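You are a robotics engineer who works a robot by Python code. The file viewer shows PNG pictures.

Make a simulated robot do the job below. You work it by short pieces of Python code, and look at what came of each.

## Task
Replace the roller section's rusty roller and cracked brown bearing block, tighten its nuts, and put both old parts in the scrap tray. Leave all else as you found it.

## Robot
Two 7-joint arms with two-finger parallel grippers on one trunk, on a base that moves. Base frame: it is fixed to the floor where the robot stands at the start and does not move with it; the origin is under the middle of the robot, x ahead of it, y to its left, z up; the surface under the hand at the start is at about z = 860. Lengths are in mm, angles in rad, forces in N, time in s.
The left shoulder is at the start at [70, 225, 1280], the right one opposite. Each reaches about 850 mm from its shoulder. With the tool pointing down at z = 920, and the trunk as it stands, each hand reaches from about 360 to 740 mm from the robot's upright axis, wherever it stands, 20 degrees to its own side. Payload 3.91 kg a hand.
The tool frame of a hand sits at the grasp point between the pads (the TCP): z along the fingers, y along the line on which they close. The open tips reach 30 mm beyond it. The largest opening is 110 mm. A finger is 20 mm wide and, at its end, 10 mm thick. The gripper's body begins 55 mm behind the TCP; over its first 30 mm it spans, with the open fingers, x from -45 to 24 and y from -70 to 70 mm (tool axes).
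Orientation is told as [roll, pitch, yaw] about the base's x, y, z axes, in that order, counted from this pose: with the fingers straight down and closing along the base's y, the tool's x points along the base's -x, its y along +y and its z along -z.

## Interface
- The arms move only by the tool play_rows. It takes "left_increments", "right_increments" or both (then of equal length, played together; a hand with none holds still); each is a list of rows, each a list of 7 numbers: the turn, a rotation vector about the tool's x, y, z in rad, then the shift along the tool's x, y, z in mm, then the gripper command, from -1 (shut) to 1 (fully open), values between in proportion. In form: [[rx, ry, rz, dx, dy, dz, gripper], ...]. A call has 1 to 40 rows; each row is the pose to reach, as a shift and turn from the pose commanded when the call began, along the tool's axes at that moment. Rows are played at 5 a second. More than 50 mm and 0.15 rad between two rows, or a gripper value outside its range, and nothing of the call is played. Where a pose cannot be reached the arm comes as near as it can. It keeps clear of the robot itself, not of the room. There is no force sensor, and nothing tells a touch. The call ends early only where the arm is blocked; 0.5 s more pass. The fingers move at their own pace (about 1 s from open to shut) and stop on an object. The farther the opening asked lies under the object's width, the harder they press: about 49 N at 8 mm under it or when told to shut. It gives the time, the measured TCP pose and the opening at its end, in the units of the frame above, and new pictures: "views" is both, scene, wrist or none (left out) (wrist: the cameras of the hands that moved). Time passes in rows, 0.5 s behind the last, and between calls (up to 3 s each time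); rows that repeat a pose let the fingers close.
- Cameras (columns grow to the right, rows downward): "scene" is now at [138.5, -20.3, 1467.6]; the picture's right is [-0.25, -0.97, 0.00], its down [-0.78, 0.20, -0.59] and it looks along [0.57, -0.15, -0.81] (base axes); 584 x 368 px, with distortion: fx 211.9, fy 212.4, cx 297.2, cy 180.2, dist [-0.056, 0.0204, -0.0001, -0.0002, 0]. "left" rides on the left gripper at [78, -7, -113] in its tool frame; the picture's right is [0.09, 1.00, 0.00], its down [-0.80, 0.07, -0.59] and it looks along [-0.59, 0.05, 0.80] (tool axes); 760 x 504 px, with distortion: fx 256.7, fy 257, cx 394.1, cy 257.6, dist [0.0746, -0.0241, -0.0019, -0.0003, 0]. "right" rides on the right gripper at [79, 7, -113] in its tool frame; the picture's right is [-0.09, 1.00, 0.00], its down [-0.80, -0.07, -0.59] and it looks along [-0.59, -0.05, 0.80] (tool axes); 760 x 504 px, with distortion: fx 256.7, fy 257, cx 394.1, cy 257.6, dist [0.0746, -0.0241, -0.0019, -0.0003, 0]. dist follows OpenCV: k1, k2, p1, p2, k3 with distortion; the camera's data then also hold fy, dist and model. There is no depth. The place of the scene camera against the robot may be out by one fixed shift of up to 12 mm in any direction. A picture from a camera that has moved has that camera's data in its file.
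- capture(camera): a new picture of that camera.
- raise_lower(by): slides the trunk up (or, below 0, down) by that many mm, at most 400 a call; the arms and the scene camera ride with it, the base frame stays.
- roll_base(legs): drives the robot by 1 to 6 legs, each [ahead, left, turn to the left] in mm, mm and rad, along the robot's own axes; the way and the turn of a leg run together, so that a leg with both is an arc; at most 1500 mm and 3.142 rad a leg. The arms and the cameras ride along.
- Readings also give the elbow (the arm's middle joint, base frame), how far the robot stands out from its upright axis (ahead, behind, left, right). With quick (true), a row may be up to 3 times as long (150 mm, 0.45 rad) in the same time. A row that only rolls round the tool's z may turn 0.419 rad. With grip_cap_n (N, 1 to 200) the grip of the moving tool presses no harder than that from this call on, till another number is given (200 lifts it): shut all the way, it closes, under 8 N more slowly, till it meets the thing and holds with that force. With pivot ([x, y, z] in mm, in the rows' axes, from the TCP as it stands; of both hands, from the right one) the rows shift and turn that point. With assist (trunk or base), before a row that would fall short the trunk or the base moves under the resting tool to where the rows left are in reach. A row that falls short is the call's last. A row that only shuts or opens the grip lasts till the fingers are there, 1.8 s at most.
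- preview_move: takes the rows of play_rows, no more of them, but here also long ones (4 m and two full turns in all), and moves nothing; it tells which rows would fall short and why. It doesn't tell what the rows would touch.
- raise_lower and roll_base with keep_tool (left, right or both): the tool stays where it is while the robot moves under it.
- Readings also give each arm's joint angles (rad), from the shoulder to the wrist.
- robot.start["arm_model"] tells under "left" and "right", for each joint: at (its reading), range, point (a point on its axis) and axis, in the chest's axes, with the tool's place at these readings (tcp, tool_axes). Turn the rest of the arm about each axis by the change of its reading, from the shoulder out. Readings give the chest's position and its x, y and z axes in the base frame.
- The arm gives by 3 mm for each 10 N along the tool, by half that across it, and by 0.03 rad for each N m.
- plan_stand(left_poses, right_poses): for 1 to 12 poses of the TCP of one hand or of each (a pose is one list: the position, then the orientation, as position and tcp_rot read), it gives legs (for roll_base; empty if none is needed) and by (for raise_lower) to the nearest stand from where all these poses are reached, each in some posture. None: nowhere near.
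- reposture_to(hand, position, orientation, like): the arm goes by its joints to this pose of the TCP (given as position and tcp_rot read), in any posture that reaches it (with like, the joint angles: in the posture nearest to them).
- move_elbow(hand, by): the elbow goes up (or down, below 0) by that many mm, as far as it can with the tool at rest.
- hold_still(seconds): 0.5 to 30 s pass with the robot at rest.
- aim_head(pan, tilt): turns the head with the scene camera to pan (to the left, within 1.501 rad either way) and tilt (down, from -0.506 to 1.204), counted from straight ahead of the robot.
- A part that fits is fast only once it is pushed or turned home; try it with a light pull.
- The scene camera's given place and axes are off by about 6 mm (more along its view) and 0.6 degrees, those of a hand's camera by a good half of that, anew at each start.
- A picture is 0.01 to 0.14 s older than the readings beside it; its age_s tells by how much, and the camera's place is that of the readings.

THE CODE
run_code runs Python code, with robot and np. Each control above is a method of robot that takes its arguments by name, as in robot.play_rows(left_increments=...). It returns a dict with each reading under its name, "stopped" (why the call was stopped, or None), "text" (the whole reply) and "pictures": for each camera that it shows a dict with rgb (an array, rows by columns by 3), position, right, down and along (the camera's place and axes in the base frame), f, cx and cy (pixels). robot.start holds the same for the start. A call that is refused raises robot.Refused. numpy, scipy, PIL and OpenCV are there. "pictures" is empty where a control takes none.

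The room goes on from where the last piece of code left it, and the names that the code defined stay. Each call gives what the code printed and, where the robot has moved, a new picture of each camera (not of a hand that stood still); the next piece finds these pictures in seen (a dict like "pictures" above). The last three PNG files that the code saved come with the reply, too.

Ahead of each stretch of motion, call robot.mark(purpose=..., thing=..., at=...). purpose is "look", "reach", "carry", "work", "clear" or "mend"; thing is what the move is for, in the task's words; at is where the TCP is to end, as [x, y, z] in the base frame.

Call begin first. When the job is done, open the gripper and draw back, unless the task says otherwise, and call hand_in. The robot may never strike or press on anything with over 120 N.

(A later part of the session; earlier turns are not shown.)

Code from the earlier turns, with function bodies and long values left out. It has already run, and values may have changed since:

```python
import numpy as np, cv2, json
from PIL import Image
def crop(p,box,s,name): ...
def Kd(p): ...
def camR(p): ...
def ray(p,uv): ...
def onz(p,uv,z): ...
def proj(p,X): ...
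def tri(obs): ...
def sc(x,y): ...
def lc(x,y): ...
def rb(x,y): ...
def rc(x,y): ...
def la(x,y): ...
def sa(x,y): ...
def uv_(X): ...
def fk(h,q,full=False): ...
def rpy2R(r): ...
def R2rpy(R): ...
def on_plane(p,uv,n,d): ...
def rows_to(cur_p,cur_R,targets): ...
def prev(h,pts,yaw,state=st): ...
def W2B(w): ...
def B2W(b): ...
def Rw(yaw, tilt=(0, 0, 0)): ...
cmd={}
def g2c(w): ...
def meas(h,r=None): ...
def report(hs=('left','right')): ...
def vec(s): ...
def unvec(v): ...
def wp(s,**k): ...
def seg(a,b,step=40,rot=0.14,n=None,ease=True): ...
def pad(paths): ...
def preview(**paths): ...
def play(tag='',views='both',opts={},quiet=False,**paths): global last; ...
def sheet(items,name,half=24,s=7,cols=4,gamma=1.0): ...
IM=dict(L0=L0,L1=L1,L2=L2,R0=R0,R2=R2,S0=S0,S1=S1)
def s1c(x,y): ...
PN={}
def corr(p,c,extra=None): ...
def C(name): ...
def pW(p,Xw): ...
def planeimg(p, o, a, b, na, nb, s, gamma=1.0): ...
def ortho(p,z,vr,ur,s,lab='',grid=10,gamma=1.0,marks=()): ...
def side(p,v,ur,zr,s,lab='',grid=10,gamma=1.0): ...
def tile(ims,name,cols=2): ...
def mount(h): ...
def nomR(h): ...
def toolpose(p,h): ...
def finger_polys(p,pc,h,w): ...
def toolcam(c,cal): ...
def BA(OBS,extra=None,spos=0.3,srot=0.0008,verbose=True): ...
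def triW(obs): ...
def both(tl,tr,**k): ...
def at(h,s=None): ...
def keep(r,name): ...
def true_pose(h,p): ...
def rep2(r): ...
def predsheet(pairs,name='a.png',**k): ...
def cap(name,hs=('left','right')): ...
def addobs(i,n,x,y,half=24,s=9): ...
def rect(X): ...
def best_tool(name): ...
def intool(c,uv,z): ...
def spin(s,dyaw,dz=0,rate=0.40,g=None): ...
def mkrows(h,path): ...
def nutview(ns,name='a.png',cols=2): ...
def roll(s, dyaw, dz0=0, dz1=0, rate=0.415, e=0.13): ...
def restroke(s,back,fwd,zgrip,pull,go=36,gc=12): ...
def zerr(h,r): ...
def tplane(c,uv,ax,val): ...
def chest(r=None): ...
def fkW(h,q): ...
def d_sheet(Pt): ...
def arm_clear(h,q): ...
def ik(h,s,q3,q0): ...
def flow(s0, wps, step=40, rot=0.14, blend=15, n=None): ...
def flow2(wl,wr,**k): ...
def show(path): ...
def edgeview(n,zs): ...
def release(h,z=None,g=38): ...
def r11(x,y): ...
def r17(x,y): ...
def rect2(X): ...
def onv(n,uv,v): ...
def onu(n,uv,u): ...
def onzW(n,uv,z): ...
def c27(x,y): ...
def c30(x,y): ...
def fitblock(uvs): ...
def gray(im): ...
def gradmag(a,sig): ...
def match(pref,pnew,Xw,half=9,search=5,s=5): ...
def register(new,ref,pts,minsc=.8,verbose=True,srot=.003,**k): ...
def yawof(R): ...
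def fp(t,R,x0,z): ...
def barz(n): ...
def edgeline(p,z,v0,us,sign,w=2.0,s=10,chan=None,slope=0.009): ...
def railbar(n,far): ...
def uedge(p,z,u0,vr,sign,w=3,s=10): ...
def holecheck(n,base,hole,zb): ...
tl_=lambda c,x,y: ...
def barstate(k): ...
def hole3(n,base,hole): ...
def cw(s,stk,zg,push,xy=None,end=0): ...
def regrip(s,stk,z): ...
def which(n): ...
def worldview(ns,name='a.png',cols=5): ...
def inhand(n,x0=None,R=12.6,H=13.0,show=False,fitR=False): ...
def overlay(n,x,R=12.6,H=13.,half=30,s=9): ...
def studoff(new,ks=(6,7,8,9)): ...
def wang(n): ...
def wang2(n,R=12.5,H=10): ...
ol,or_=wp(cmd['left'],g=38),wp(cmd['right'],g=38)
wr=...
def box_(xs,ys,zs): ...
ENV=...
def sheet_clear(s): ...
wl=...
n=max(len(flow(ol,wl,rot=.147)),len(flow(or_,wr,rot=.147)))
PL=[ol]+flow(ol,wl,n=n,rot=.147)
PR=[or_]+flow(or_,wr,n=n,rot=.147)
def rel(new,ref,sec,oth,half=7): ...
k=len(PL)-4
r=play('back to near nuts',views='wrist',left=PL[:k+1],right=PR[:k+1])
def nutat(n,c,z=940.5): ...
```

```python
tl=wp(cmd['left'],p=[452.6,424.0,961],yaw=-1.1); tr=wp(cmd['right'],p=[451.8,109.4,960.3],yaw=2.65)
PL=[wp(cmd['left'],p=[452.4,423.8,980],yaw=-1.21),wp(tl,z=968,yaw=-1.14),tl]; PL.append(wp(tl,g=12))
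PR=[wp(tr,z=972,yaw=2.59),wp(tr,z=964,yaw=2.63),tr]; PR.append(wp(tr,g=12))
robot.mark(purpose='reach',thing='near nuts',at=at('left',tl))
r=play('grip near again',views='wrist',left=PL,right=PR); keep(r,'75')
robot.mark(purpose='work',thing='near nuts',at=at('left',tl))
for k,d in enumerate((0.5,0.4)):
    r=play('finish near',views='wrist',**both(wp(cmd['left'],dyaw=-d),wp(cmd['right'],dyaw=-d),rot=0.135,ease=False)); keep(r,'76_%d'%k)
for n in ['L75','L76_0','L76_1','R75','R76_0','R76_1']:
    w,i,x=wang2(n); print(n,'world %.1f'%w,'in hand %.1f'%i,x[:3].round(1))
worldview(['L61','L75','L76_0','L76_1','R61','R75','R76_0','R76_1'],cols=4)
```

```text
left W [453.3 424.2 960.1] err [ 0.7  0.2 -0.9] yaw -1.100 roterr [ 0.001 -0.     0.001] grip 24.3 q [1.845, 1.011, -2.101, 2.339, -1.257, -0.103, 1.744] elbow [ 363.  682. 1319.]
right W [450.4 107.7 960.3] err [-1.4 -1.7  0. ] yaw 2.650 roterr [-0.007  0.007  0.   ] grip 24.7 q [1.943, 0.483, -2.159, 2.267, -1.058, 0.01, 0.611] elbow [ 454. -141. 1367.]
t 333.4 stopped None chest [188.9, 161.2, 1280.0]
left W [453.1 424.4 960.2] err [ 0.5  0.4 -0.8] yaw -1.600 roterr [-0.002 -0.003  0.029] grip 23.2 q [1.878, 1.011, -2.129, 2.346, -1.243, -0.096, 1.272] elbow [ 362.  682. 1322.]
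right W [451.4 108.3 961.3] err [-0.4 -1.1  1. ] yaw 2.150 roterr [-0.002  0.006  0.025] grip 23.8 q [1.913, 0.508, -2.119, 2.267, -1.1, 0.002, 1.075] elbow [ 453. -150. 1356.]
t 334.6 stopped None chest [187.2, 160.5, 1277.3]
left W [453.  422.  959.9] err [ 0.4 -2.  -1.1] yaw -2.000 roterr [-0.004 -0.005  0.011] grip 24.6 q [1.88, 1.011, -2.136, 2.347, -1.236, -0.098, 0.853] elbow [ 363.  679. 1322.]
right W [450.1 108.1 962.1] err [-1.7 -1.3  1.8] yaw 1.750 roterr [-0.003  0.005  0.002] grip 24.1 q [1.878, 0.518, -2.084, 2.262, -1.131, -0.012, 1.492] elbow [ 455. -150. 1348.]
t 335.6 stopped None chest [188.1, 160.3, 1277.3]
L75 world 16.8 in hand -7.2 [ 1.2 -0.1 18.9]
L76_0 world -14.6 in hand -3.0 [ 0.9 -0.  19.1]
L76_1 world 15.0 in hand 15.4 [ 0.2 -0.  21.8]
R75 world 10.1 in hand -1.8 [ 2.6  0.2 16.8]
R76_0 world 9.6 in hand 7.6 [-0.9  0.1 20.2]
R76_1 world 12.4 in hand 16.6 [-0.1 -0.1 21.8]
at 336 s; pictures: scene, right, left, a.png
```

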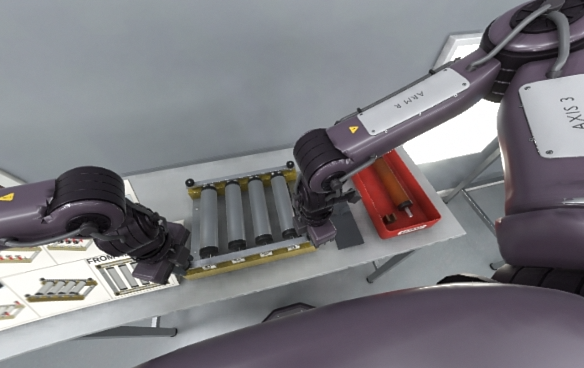

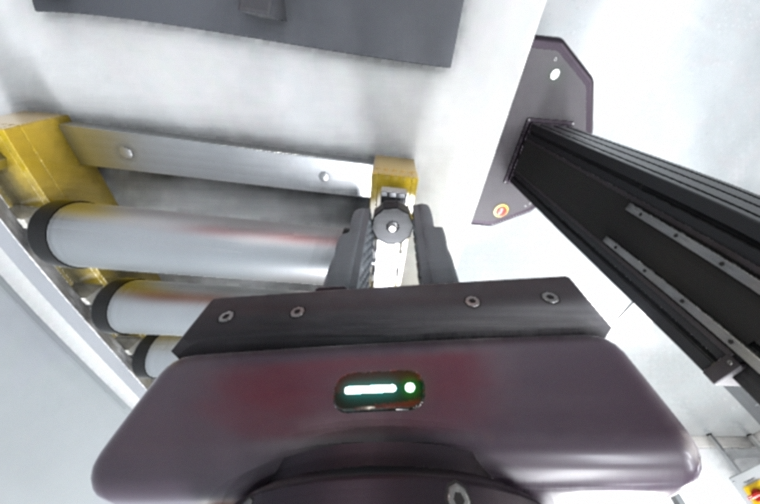

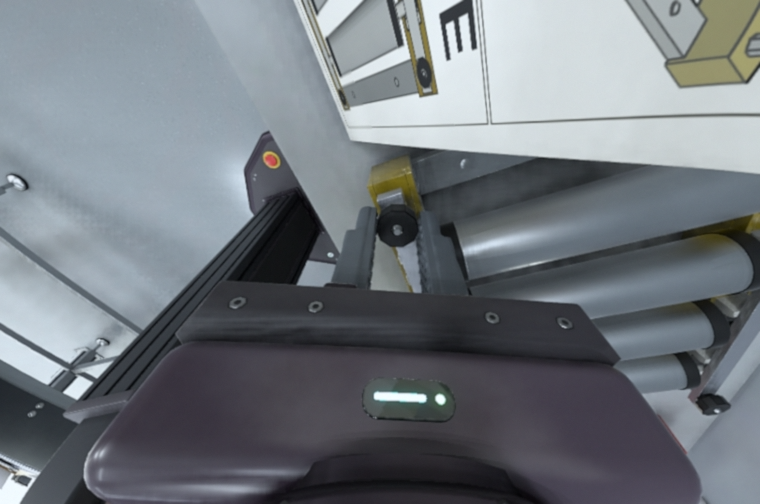

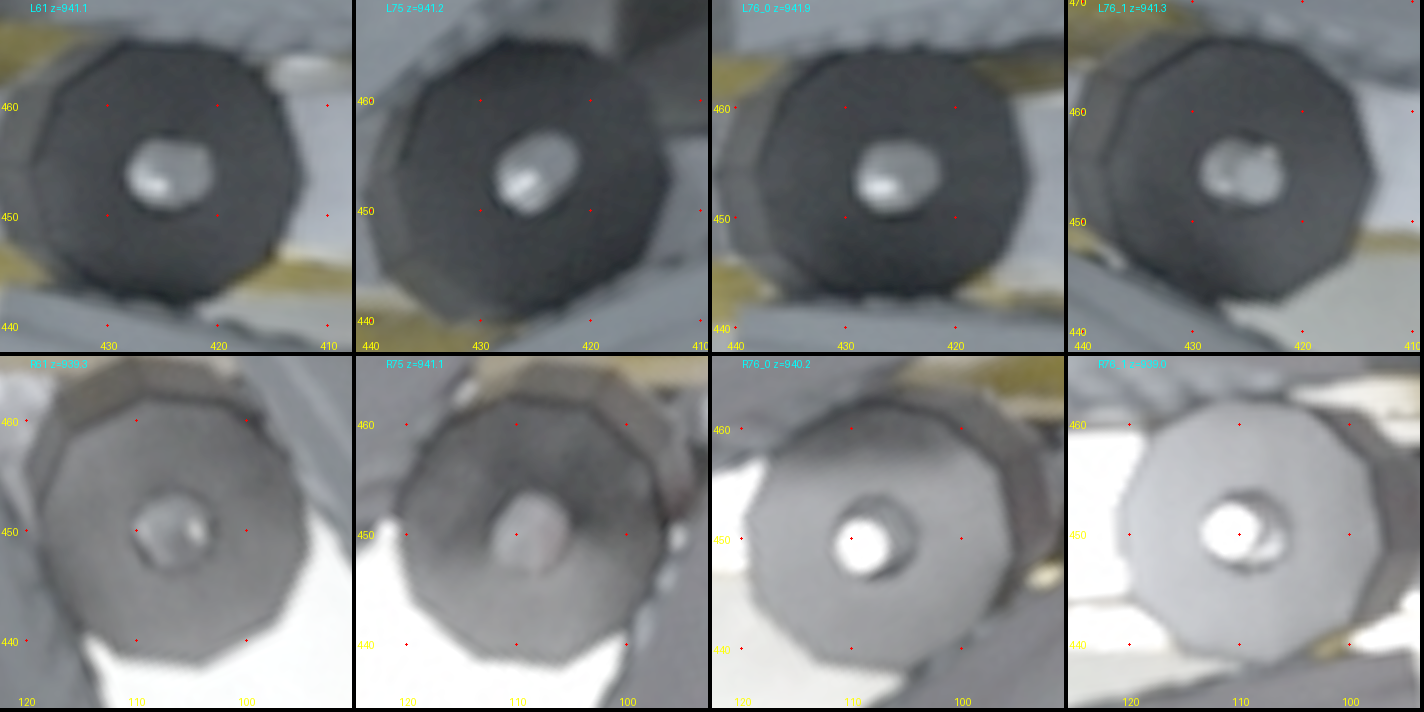

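```python
ol,or_=wp(cmd['left'],g=38),wp(cmd['right'],g=38)
wl=[wp(ol,z=1005,blend=18,step=22),wp(ol,p=[415,400,1070],g=110,step=30)]
wr=[wp(or_,z=1005,blend=18,step=22),wp(or_,p=[420,80,1070],g=110,step=30)]
n=max(len(flow(ol,wl)),len(flow(or_,wr)))
PL=[ol]+flow(ol,wl,n=n); PR=[or_]+flow(or_,wr,n=n)
print([(a['p'].round(0).tolist(),round(a['g']),round(sheet_clear(a))) for a in PL])
txt=preview(left=PL,right=PR); print(txt)
if txt.startswith('every row'):
    robot.mark(purpose='clear',thing='roller section',at=at('left',PL[-1]))
    r=play('draw back',left=PL,right=PR); keep(r,'77')
    Image.fromarray(IM['S77']['rgb']).crop((140,110,480,330)).resize((1360,880),Image.BICUBIC).save('s.png')
```

```text
[([453.0, 424.0, 961.0], 38, 17), ([453.0, 424.0, 971.0], 38, 22), ([452.0, 424.0, 991.0], 38, 32), ([447.0, 421.0, 1013.0], 48, 43), ([435.0, 413.0, 1036.0], 72, 64), ([422.0, 404.0, 1059.0], 97, 86), ([415.0, 400.0, 1070.0], 110, 97)]
left hand would fall short: row 6, 7 (row 6: joint 4, 5 at its end (1 is at the shoulder); short by 9.0 mm and 0.0 rad; the last pose is in reach with the trunk moved by -100.0 mm; with assist the robot looks for a place from which the rows are in reach)
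at 336 s; pictures: scene
```

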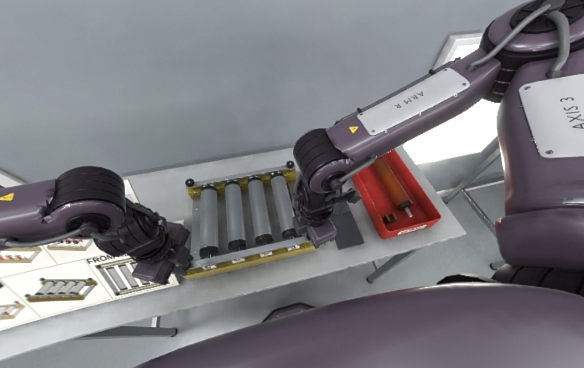

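```python
done=False
for pl_ in ([440,390,1085],[445,370,1085],[450,390,1075],[450,360,1075],[440,400,1050]):
    wl=[wp(ol,z=1005,blend=18,step=22),wp(ol,p=pl_,g=110,step=30)]
    wr=[wp(or_,z=1005,blend=18,step=22),wp(or_,p=[435,80,1075],g=110,step=30)]
    n=max(len(flow(ol,wl)),len(flow(or_,wr)))
    PL=[ol]+flow(ol,wl,n=n); PR=[or_]+flow(or_,wr,n=n)
    txt=preview(left=PL,right=PR); print(pl_,[round(sheet_clear(a)) for a in PL],txt[:90])
    if txt.startswith('every row'): done=True; break
if done:
    robot.mark(purpose='clear',thing='roller section',at=at('left',PL[-1]))
    r=play('draw back',left=PL,right=PR); keep(r,'77')
    Image.fromarray(IM['S77']['rgb']).crop((140,110,480,330)).resize((1360,880),Image.BICUBIC).save('s.png')
```

```text
[440, 390, 1085] [17, 22, 33, 44, 63, 79, 88] every row is in reach
left W [ 439.8  389.  1082.6] err [-0.2 -1.  -2.4] yaw -2.000 roterr [-0.004  0.002  0.   ] grip 110.1 q [2.286, 0.911, -2.025, 2.475, -1.314, 0.363, 1.084] elbow [ 350.  663. 1403.]
right W [ 434.1   76.4 1077.7] err [-0.9 -3.6  2.7] yaw 1.750 roterr [ 0.002  0.003 -0.001] grip 109.9 q [2.204, 0.731, -1.934, 2.454, -1.26, 0.353, 1.513] elbow [ 393. -201. 1413.]
t 338.3 stopped None chest [186.0, 160.3, 1279.4]
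at 338 s; pictures: scene, right, left, s.png
```

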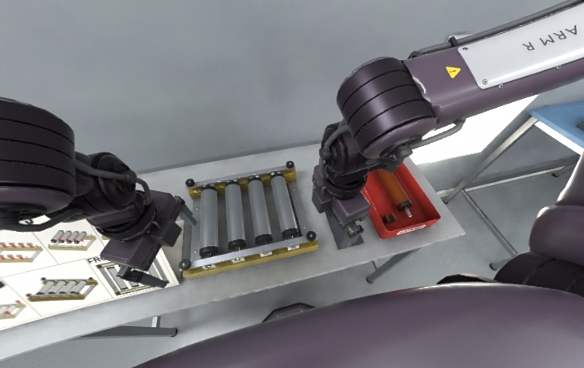

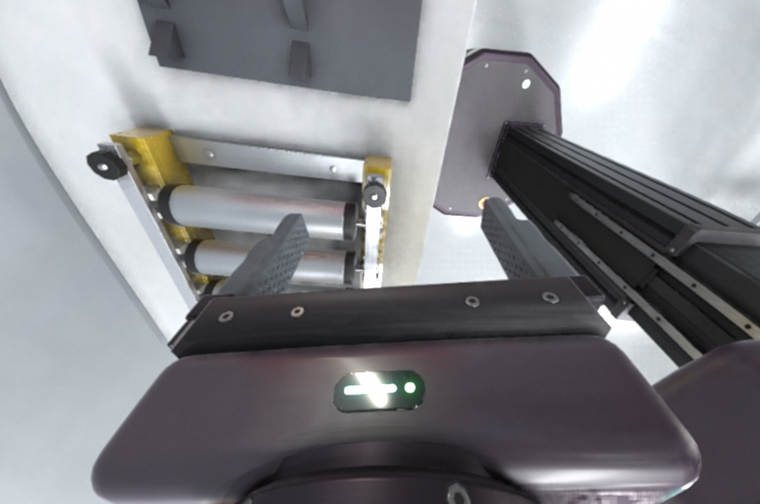

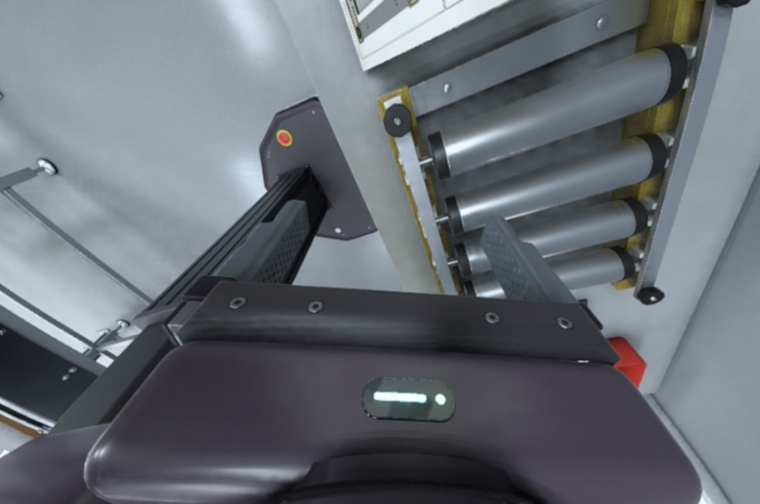

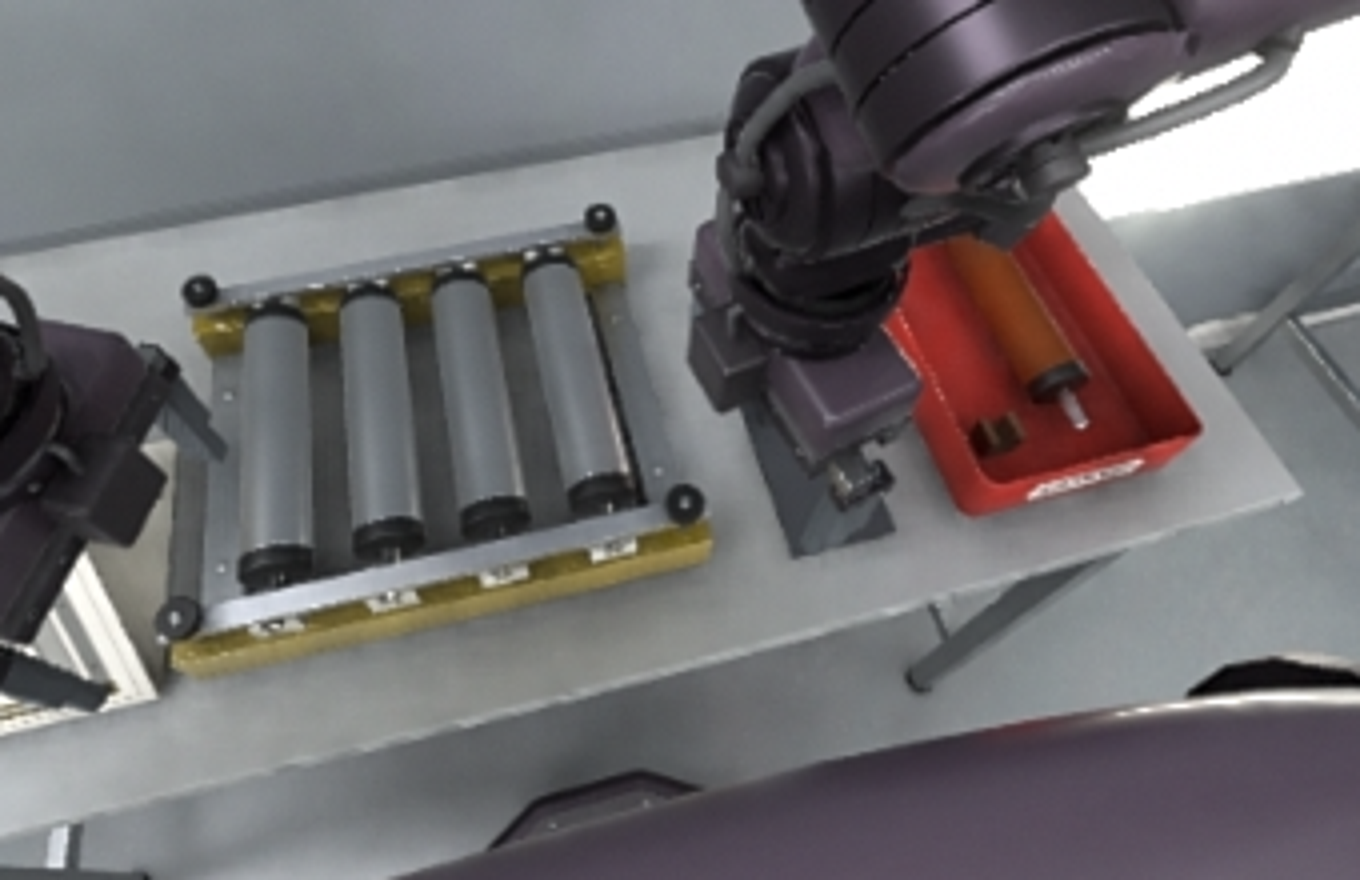

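```python
tile([Image.fromarray(IM[n]['rgb']).crop((0,120,480,330)).resize((1440,630),Image.BICUBIC) for n in ('S3','S64','S77')],'s.png',1)
Image.fromarray(IM['L77']['rgb']).crop((360,0,760,320)).resize((1200,960),Image.BICUBIC).save('a.png')
```

```text
at 338 s; pictures: s.png, a.png
```

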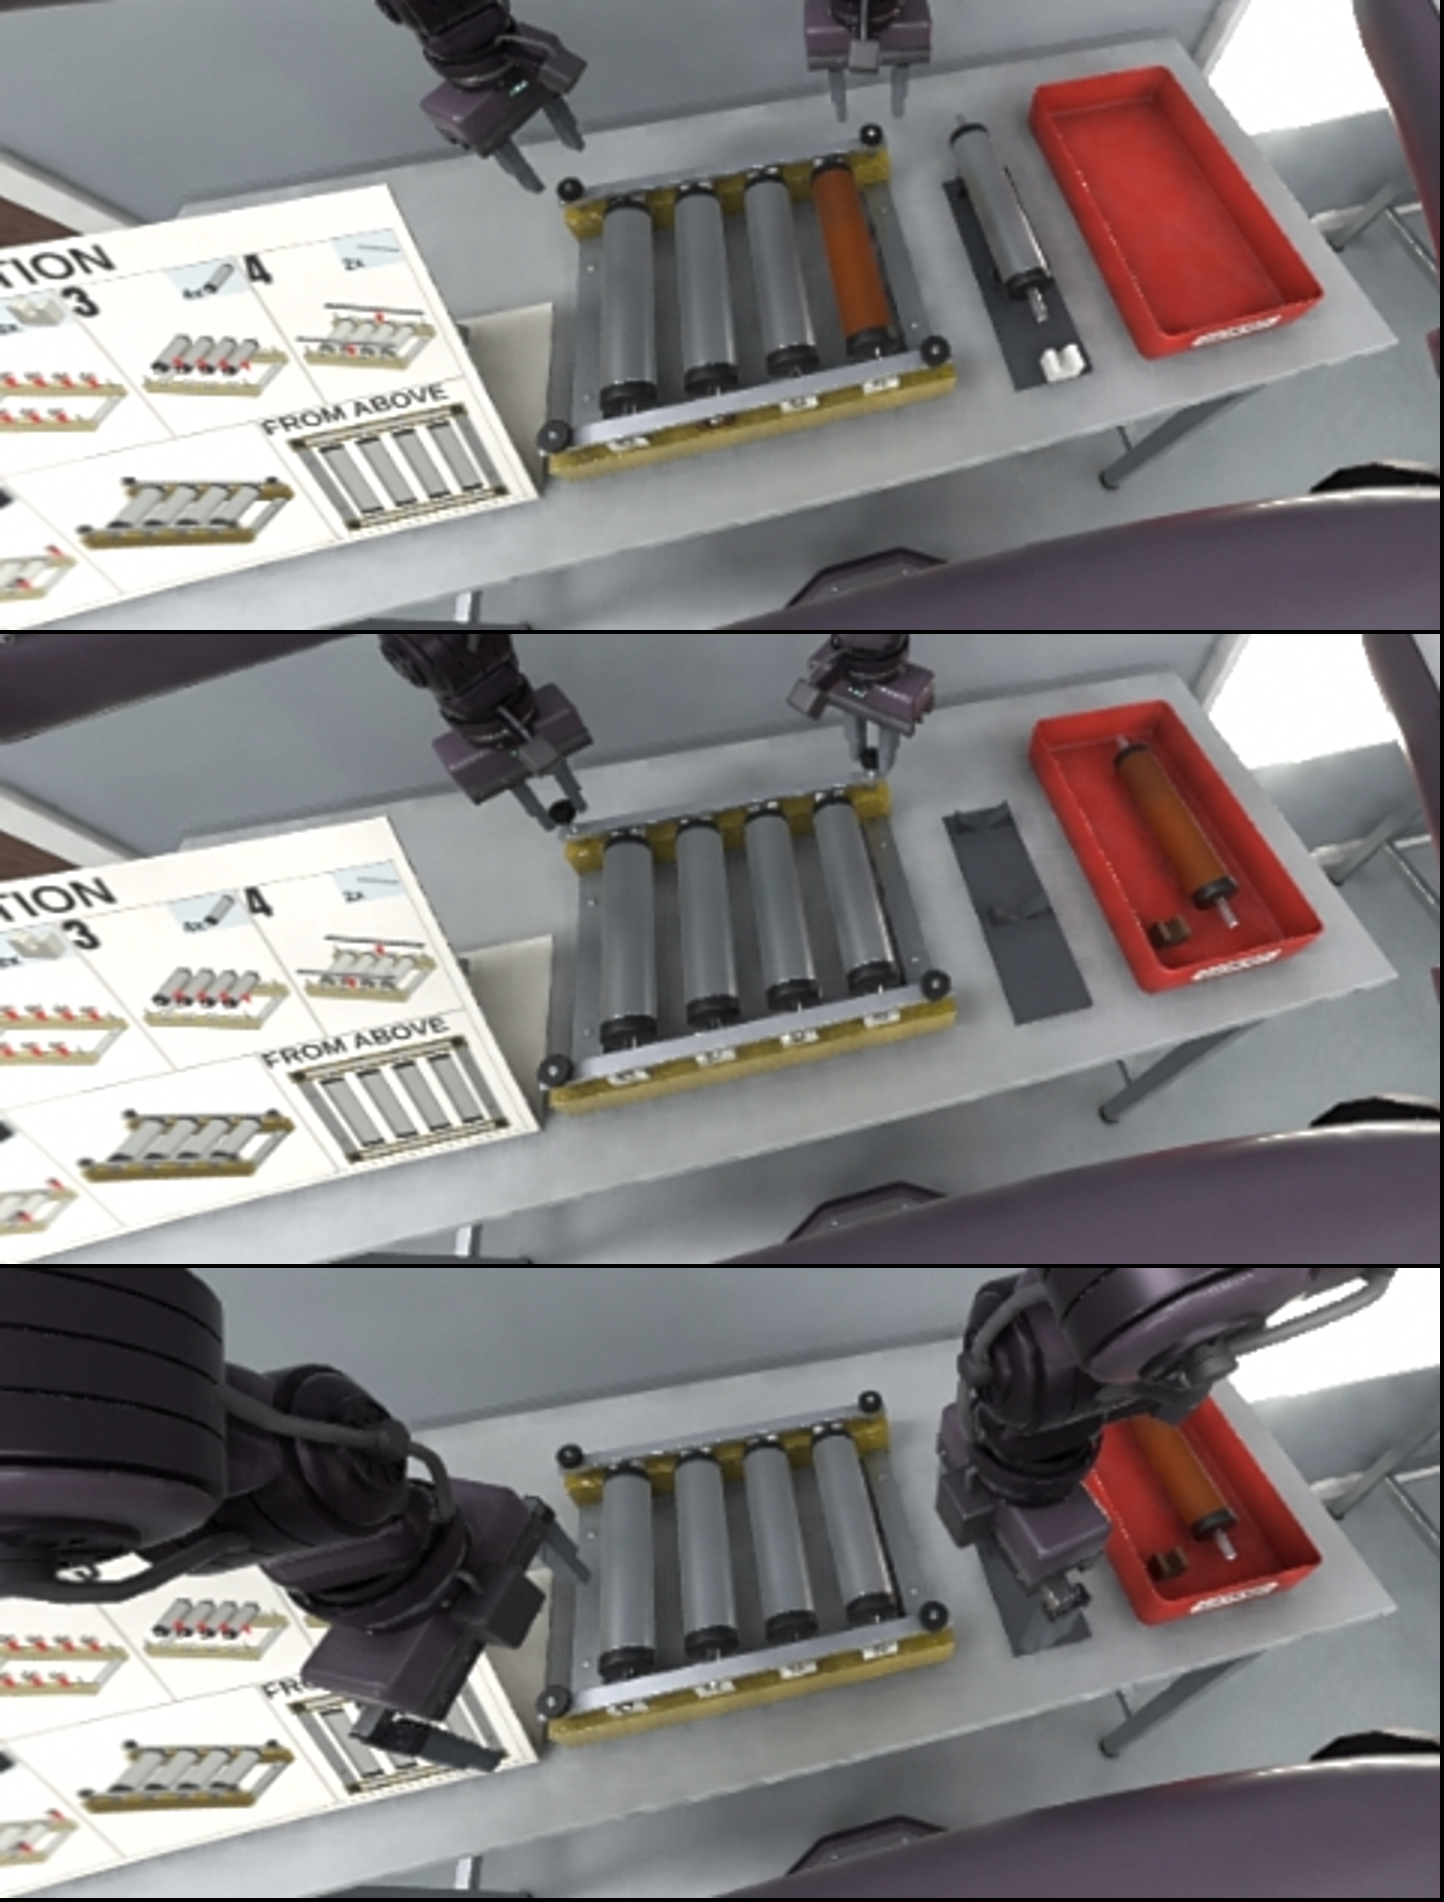

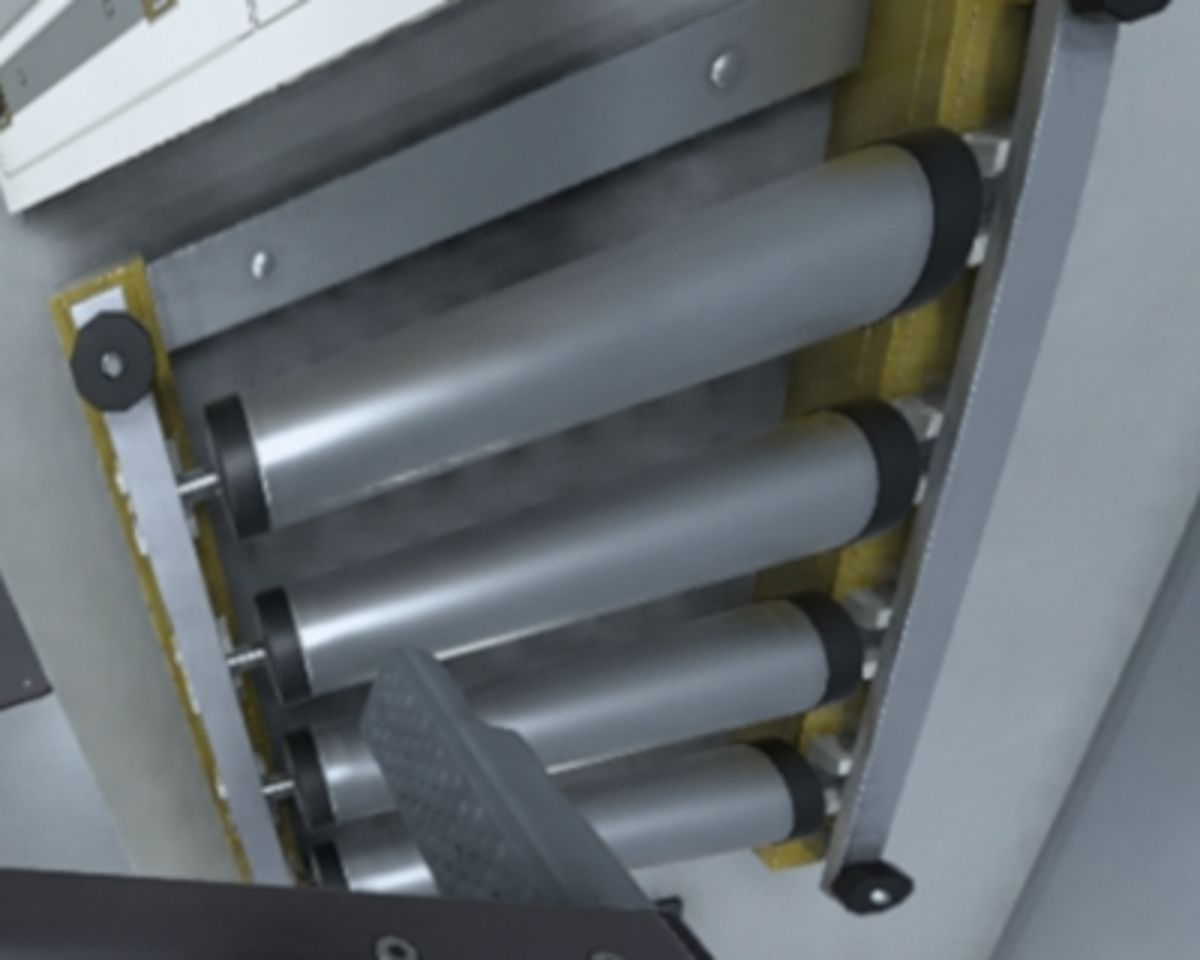

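Request:
hand_in()

```text
Handed in.
```

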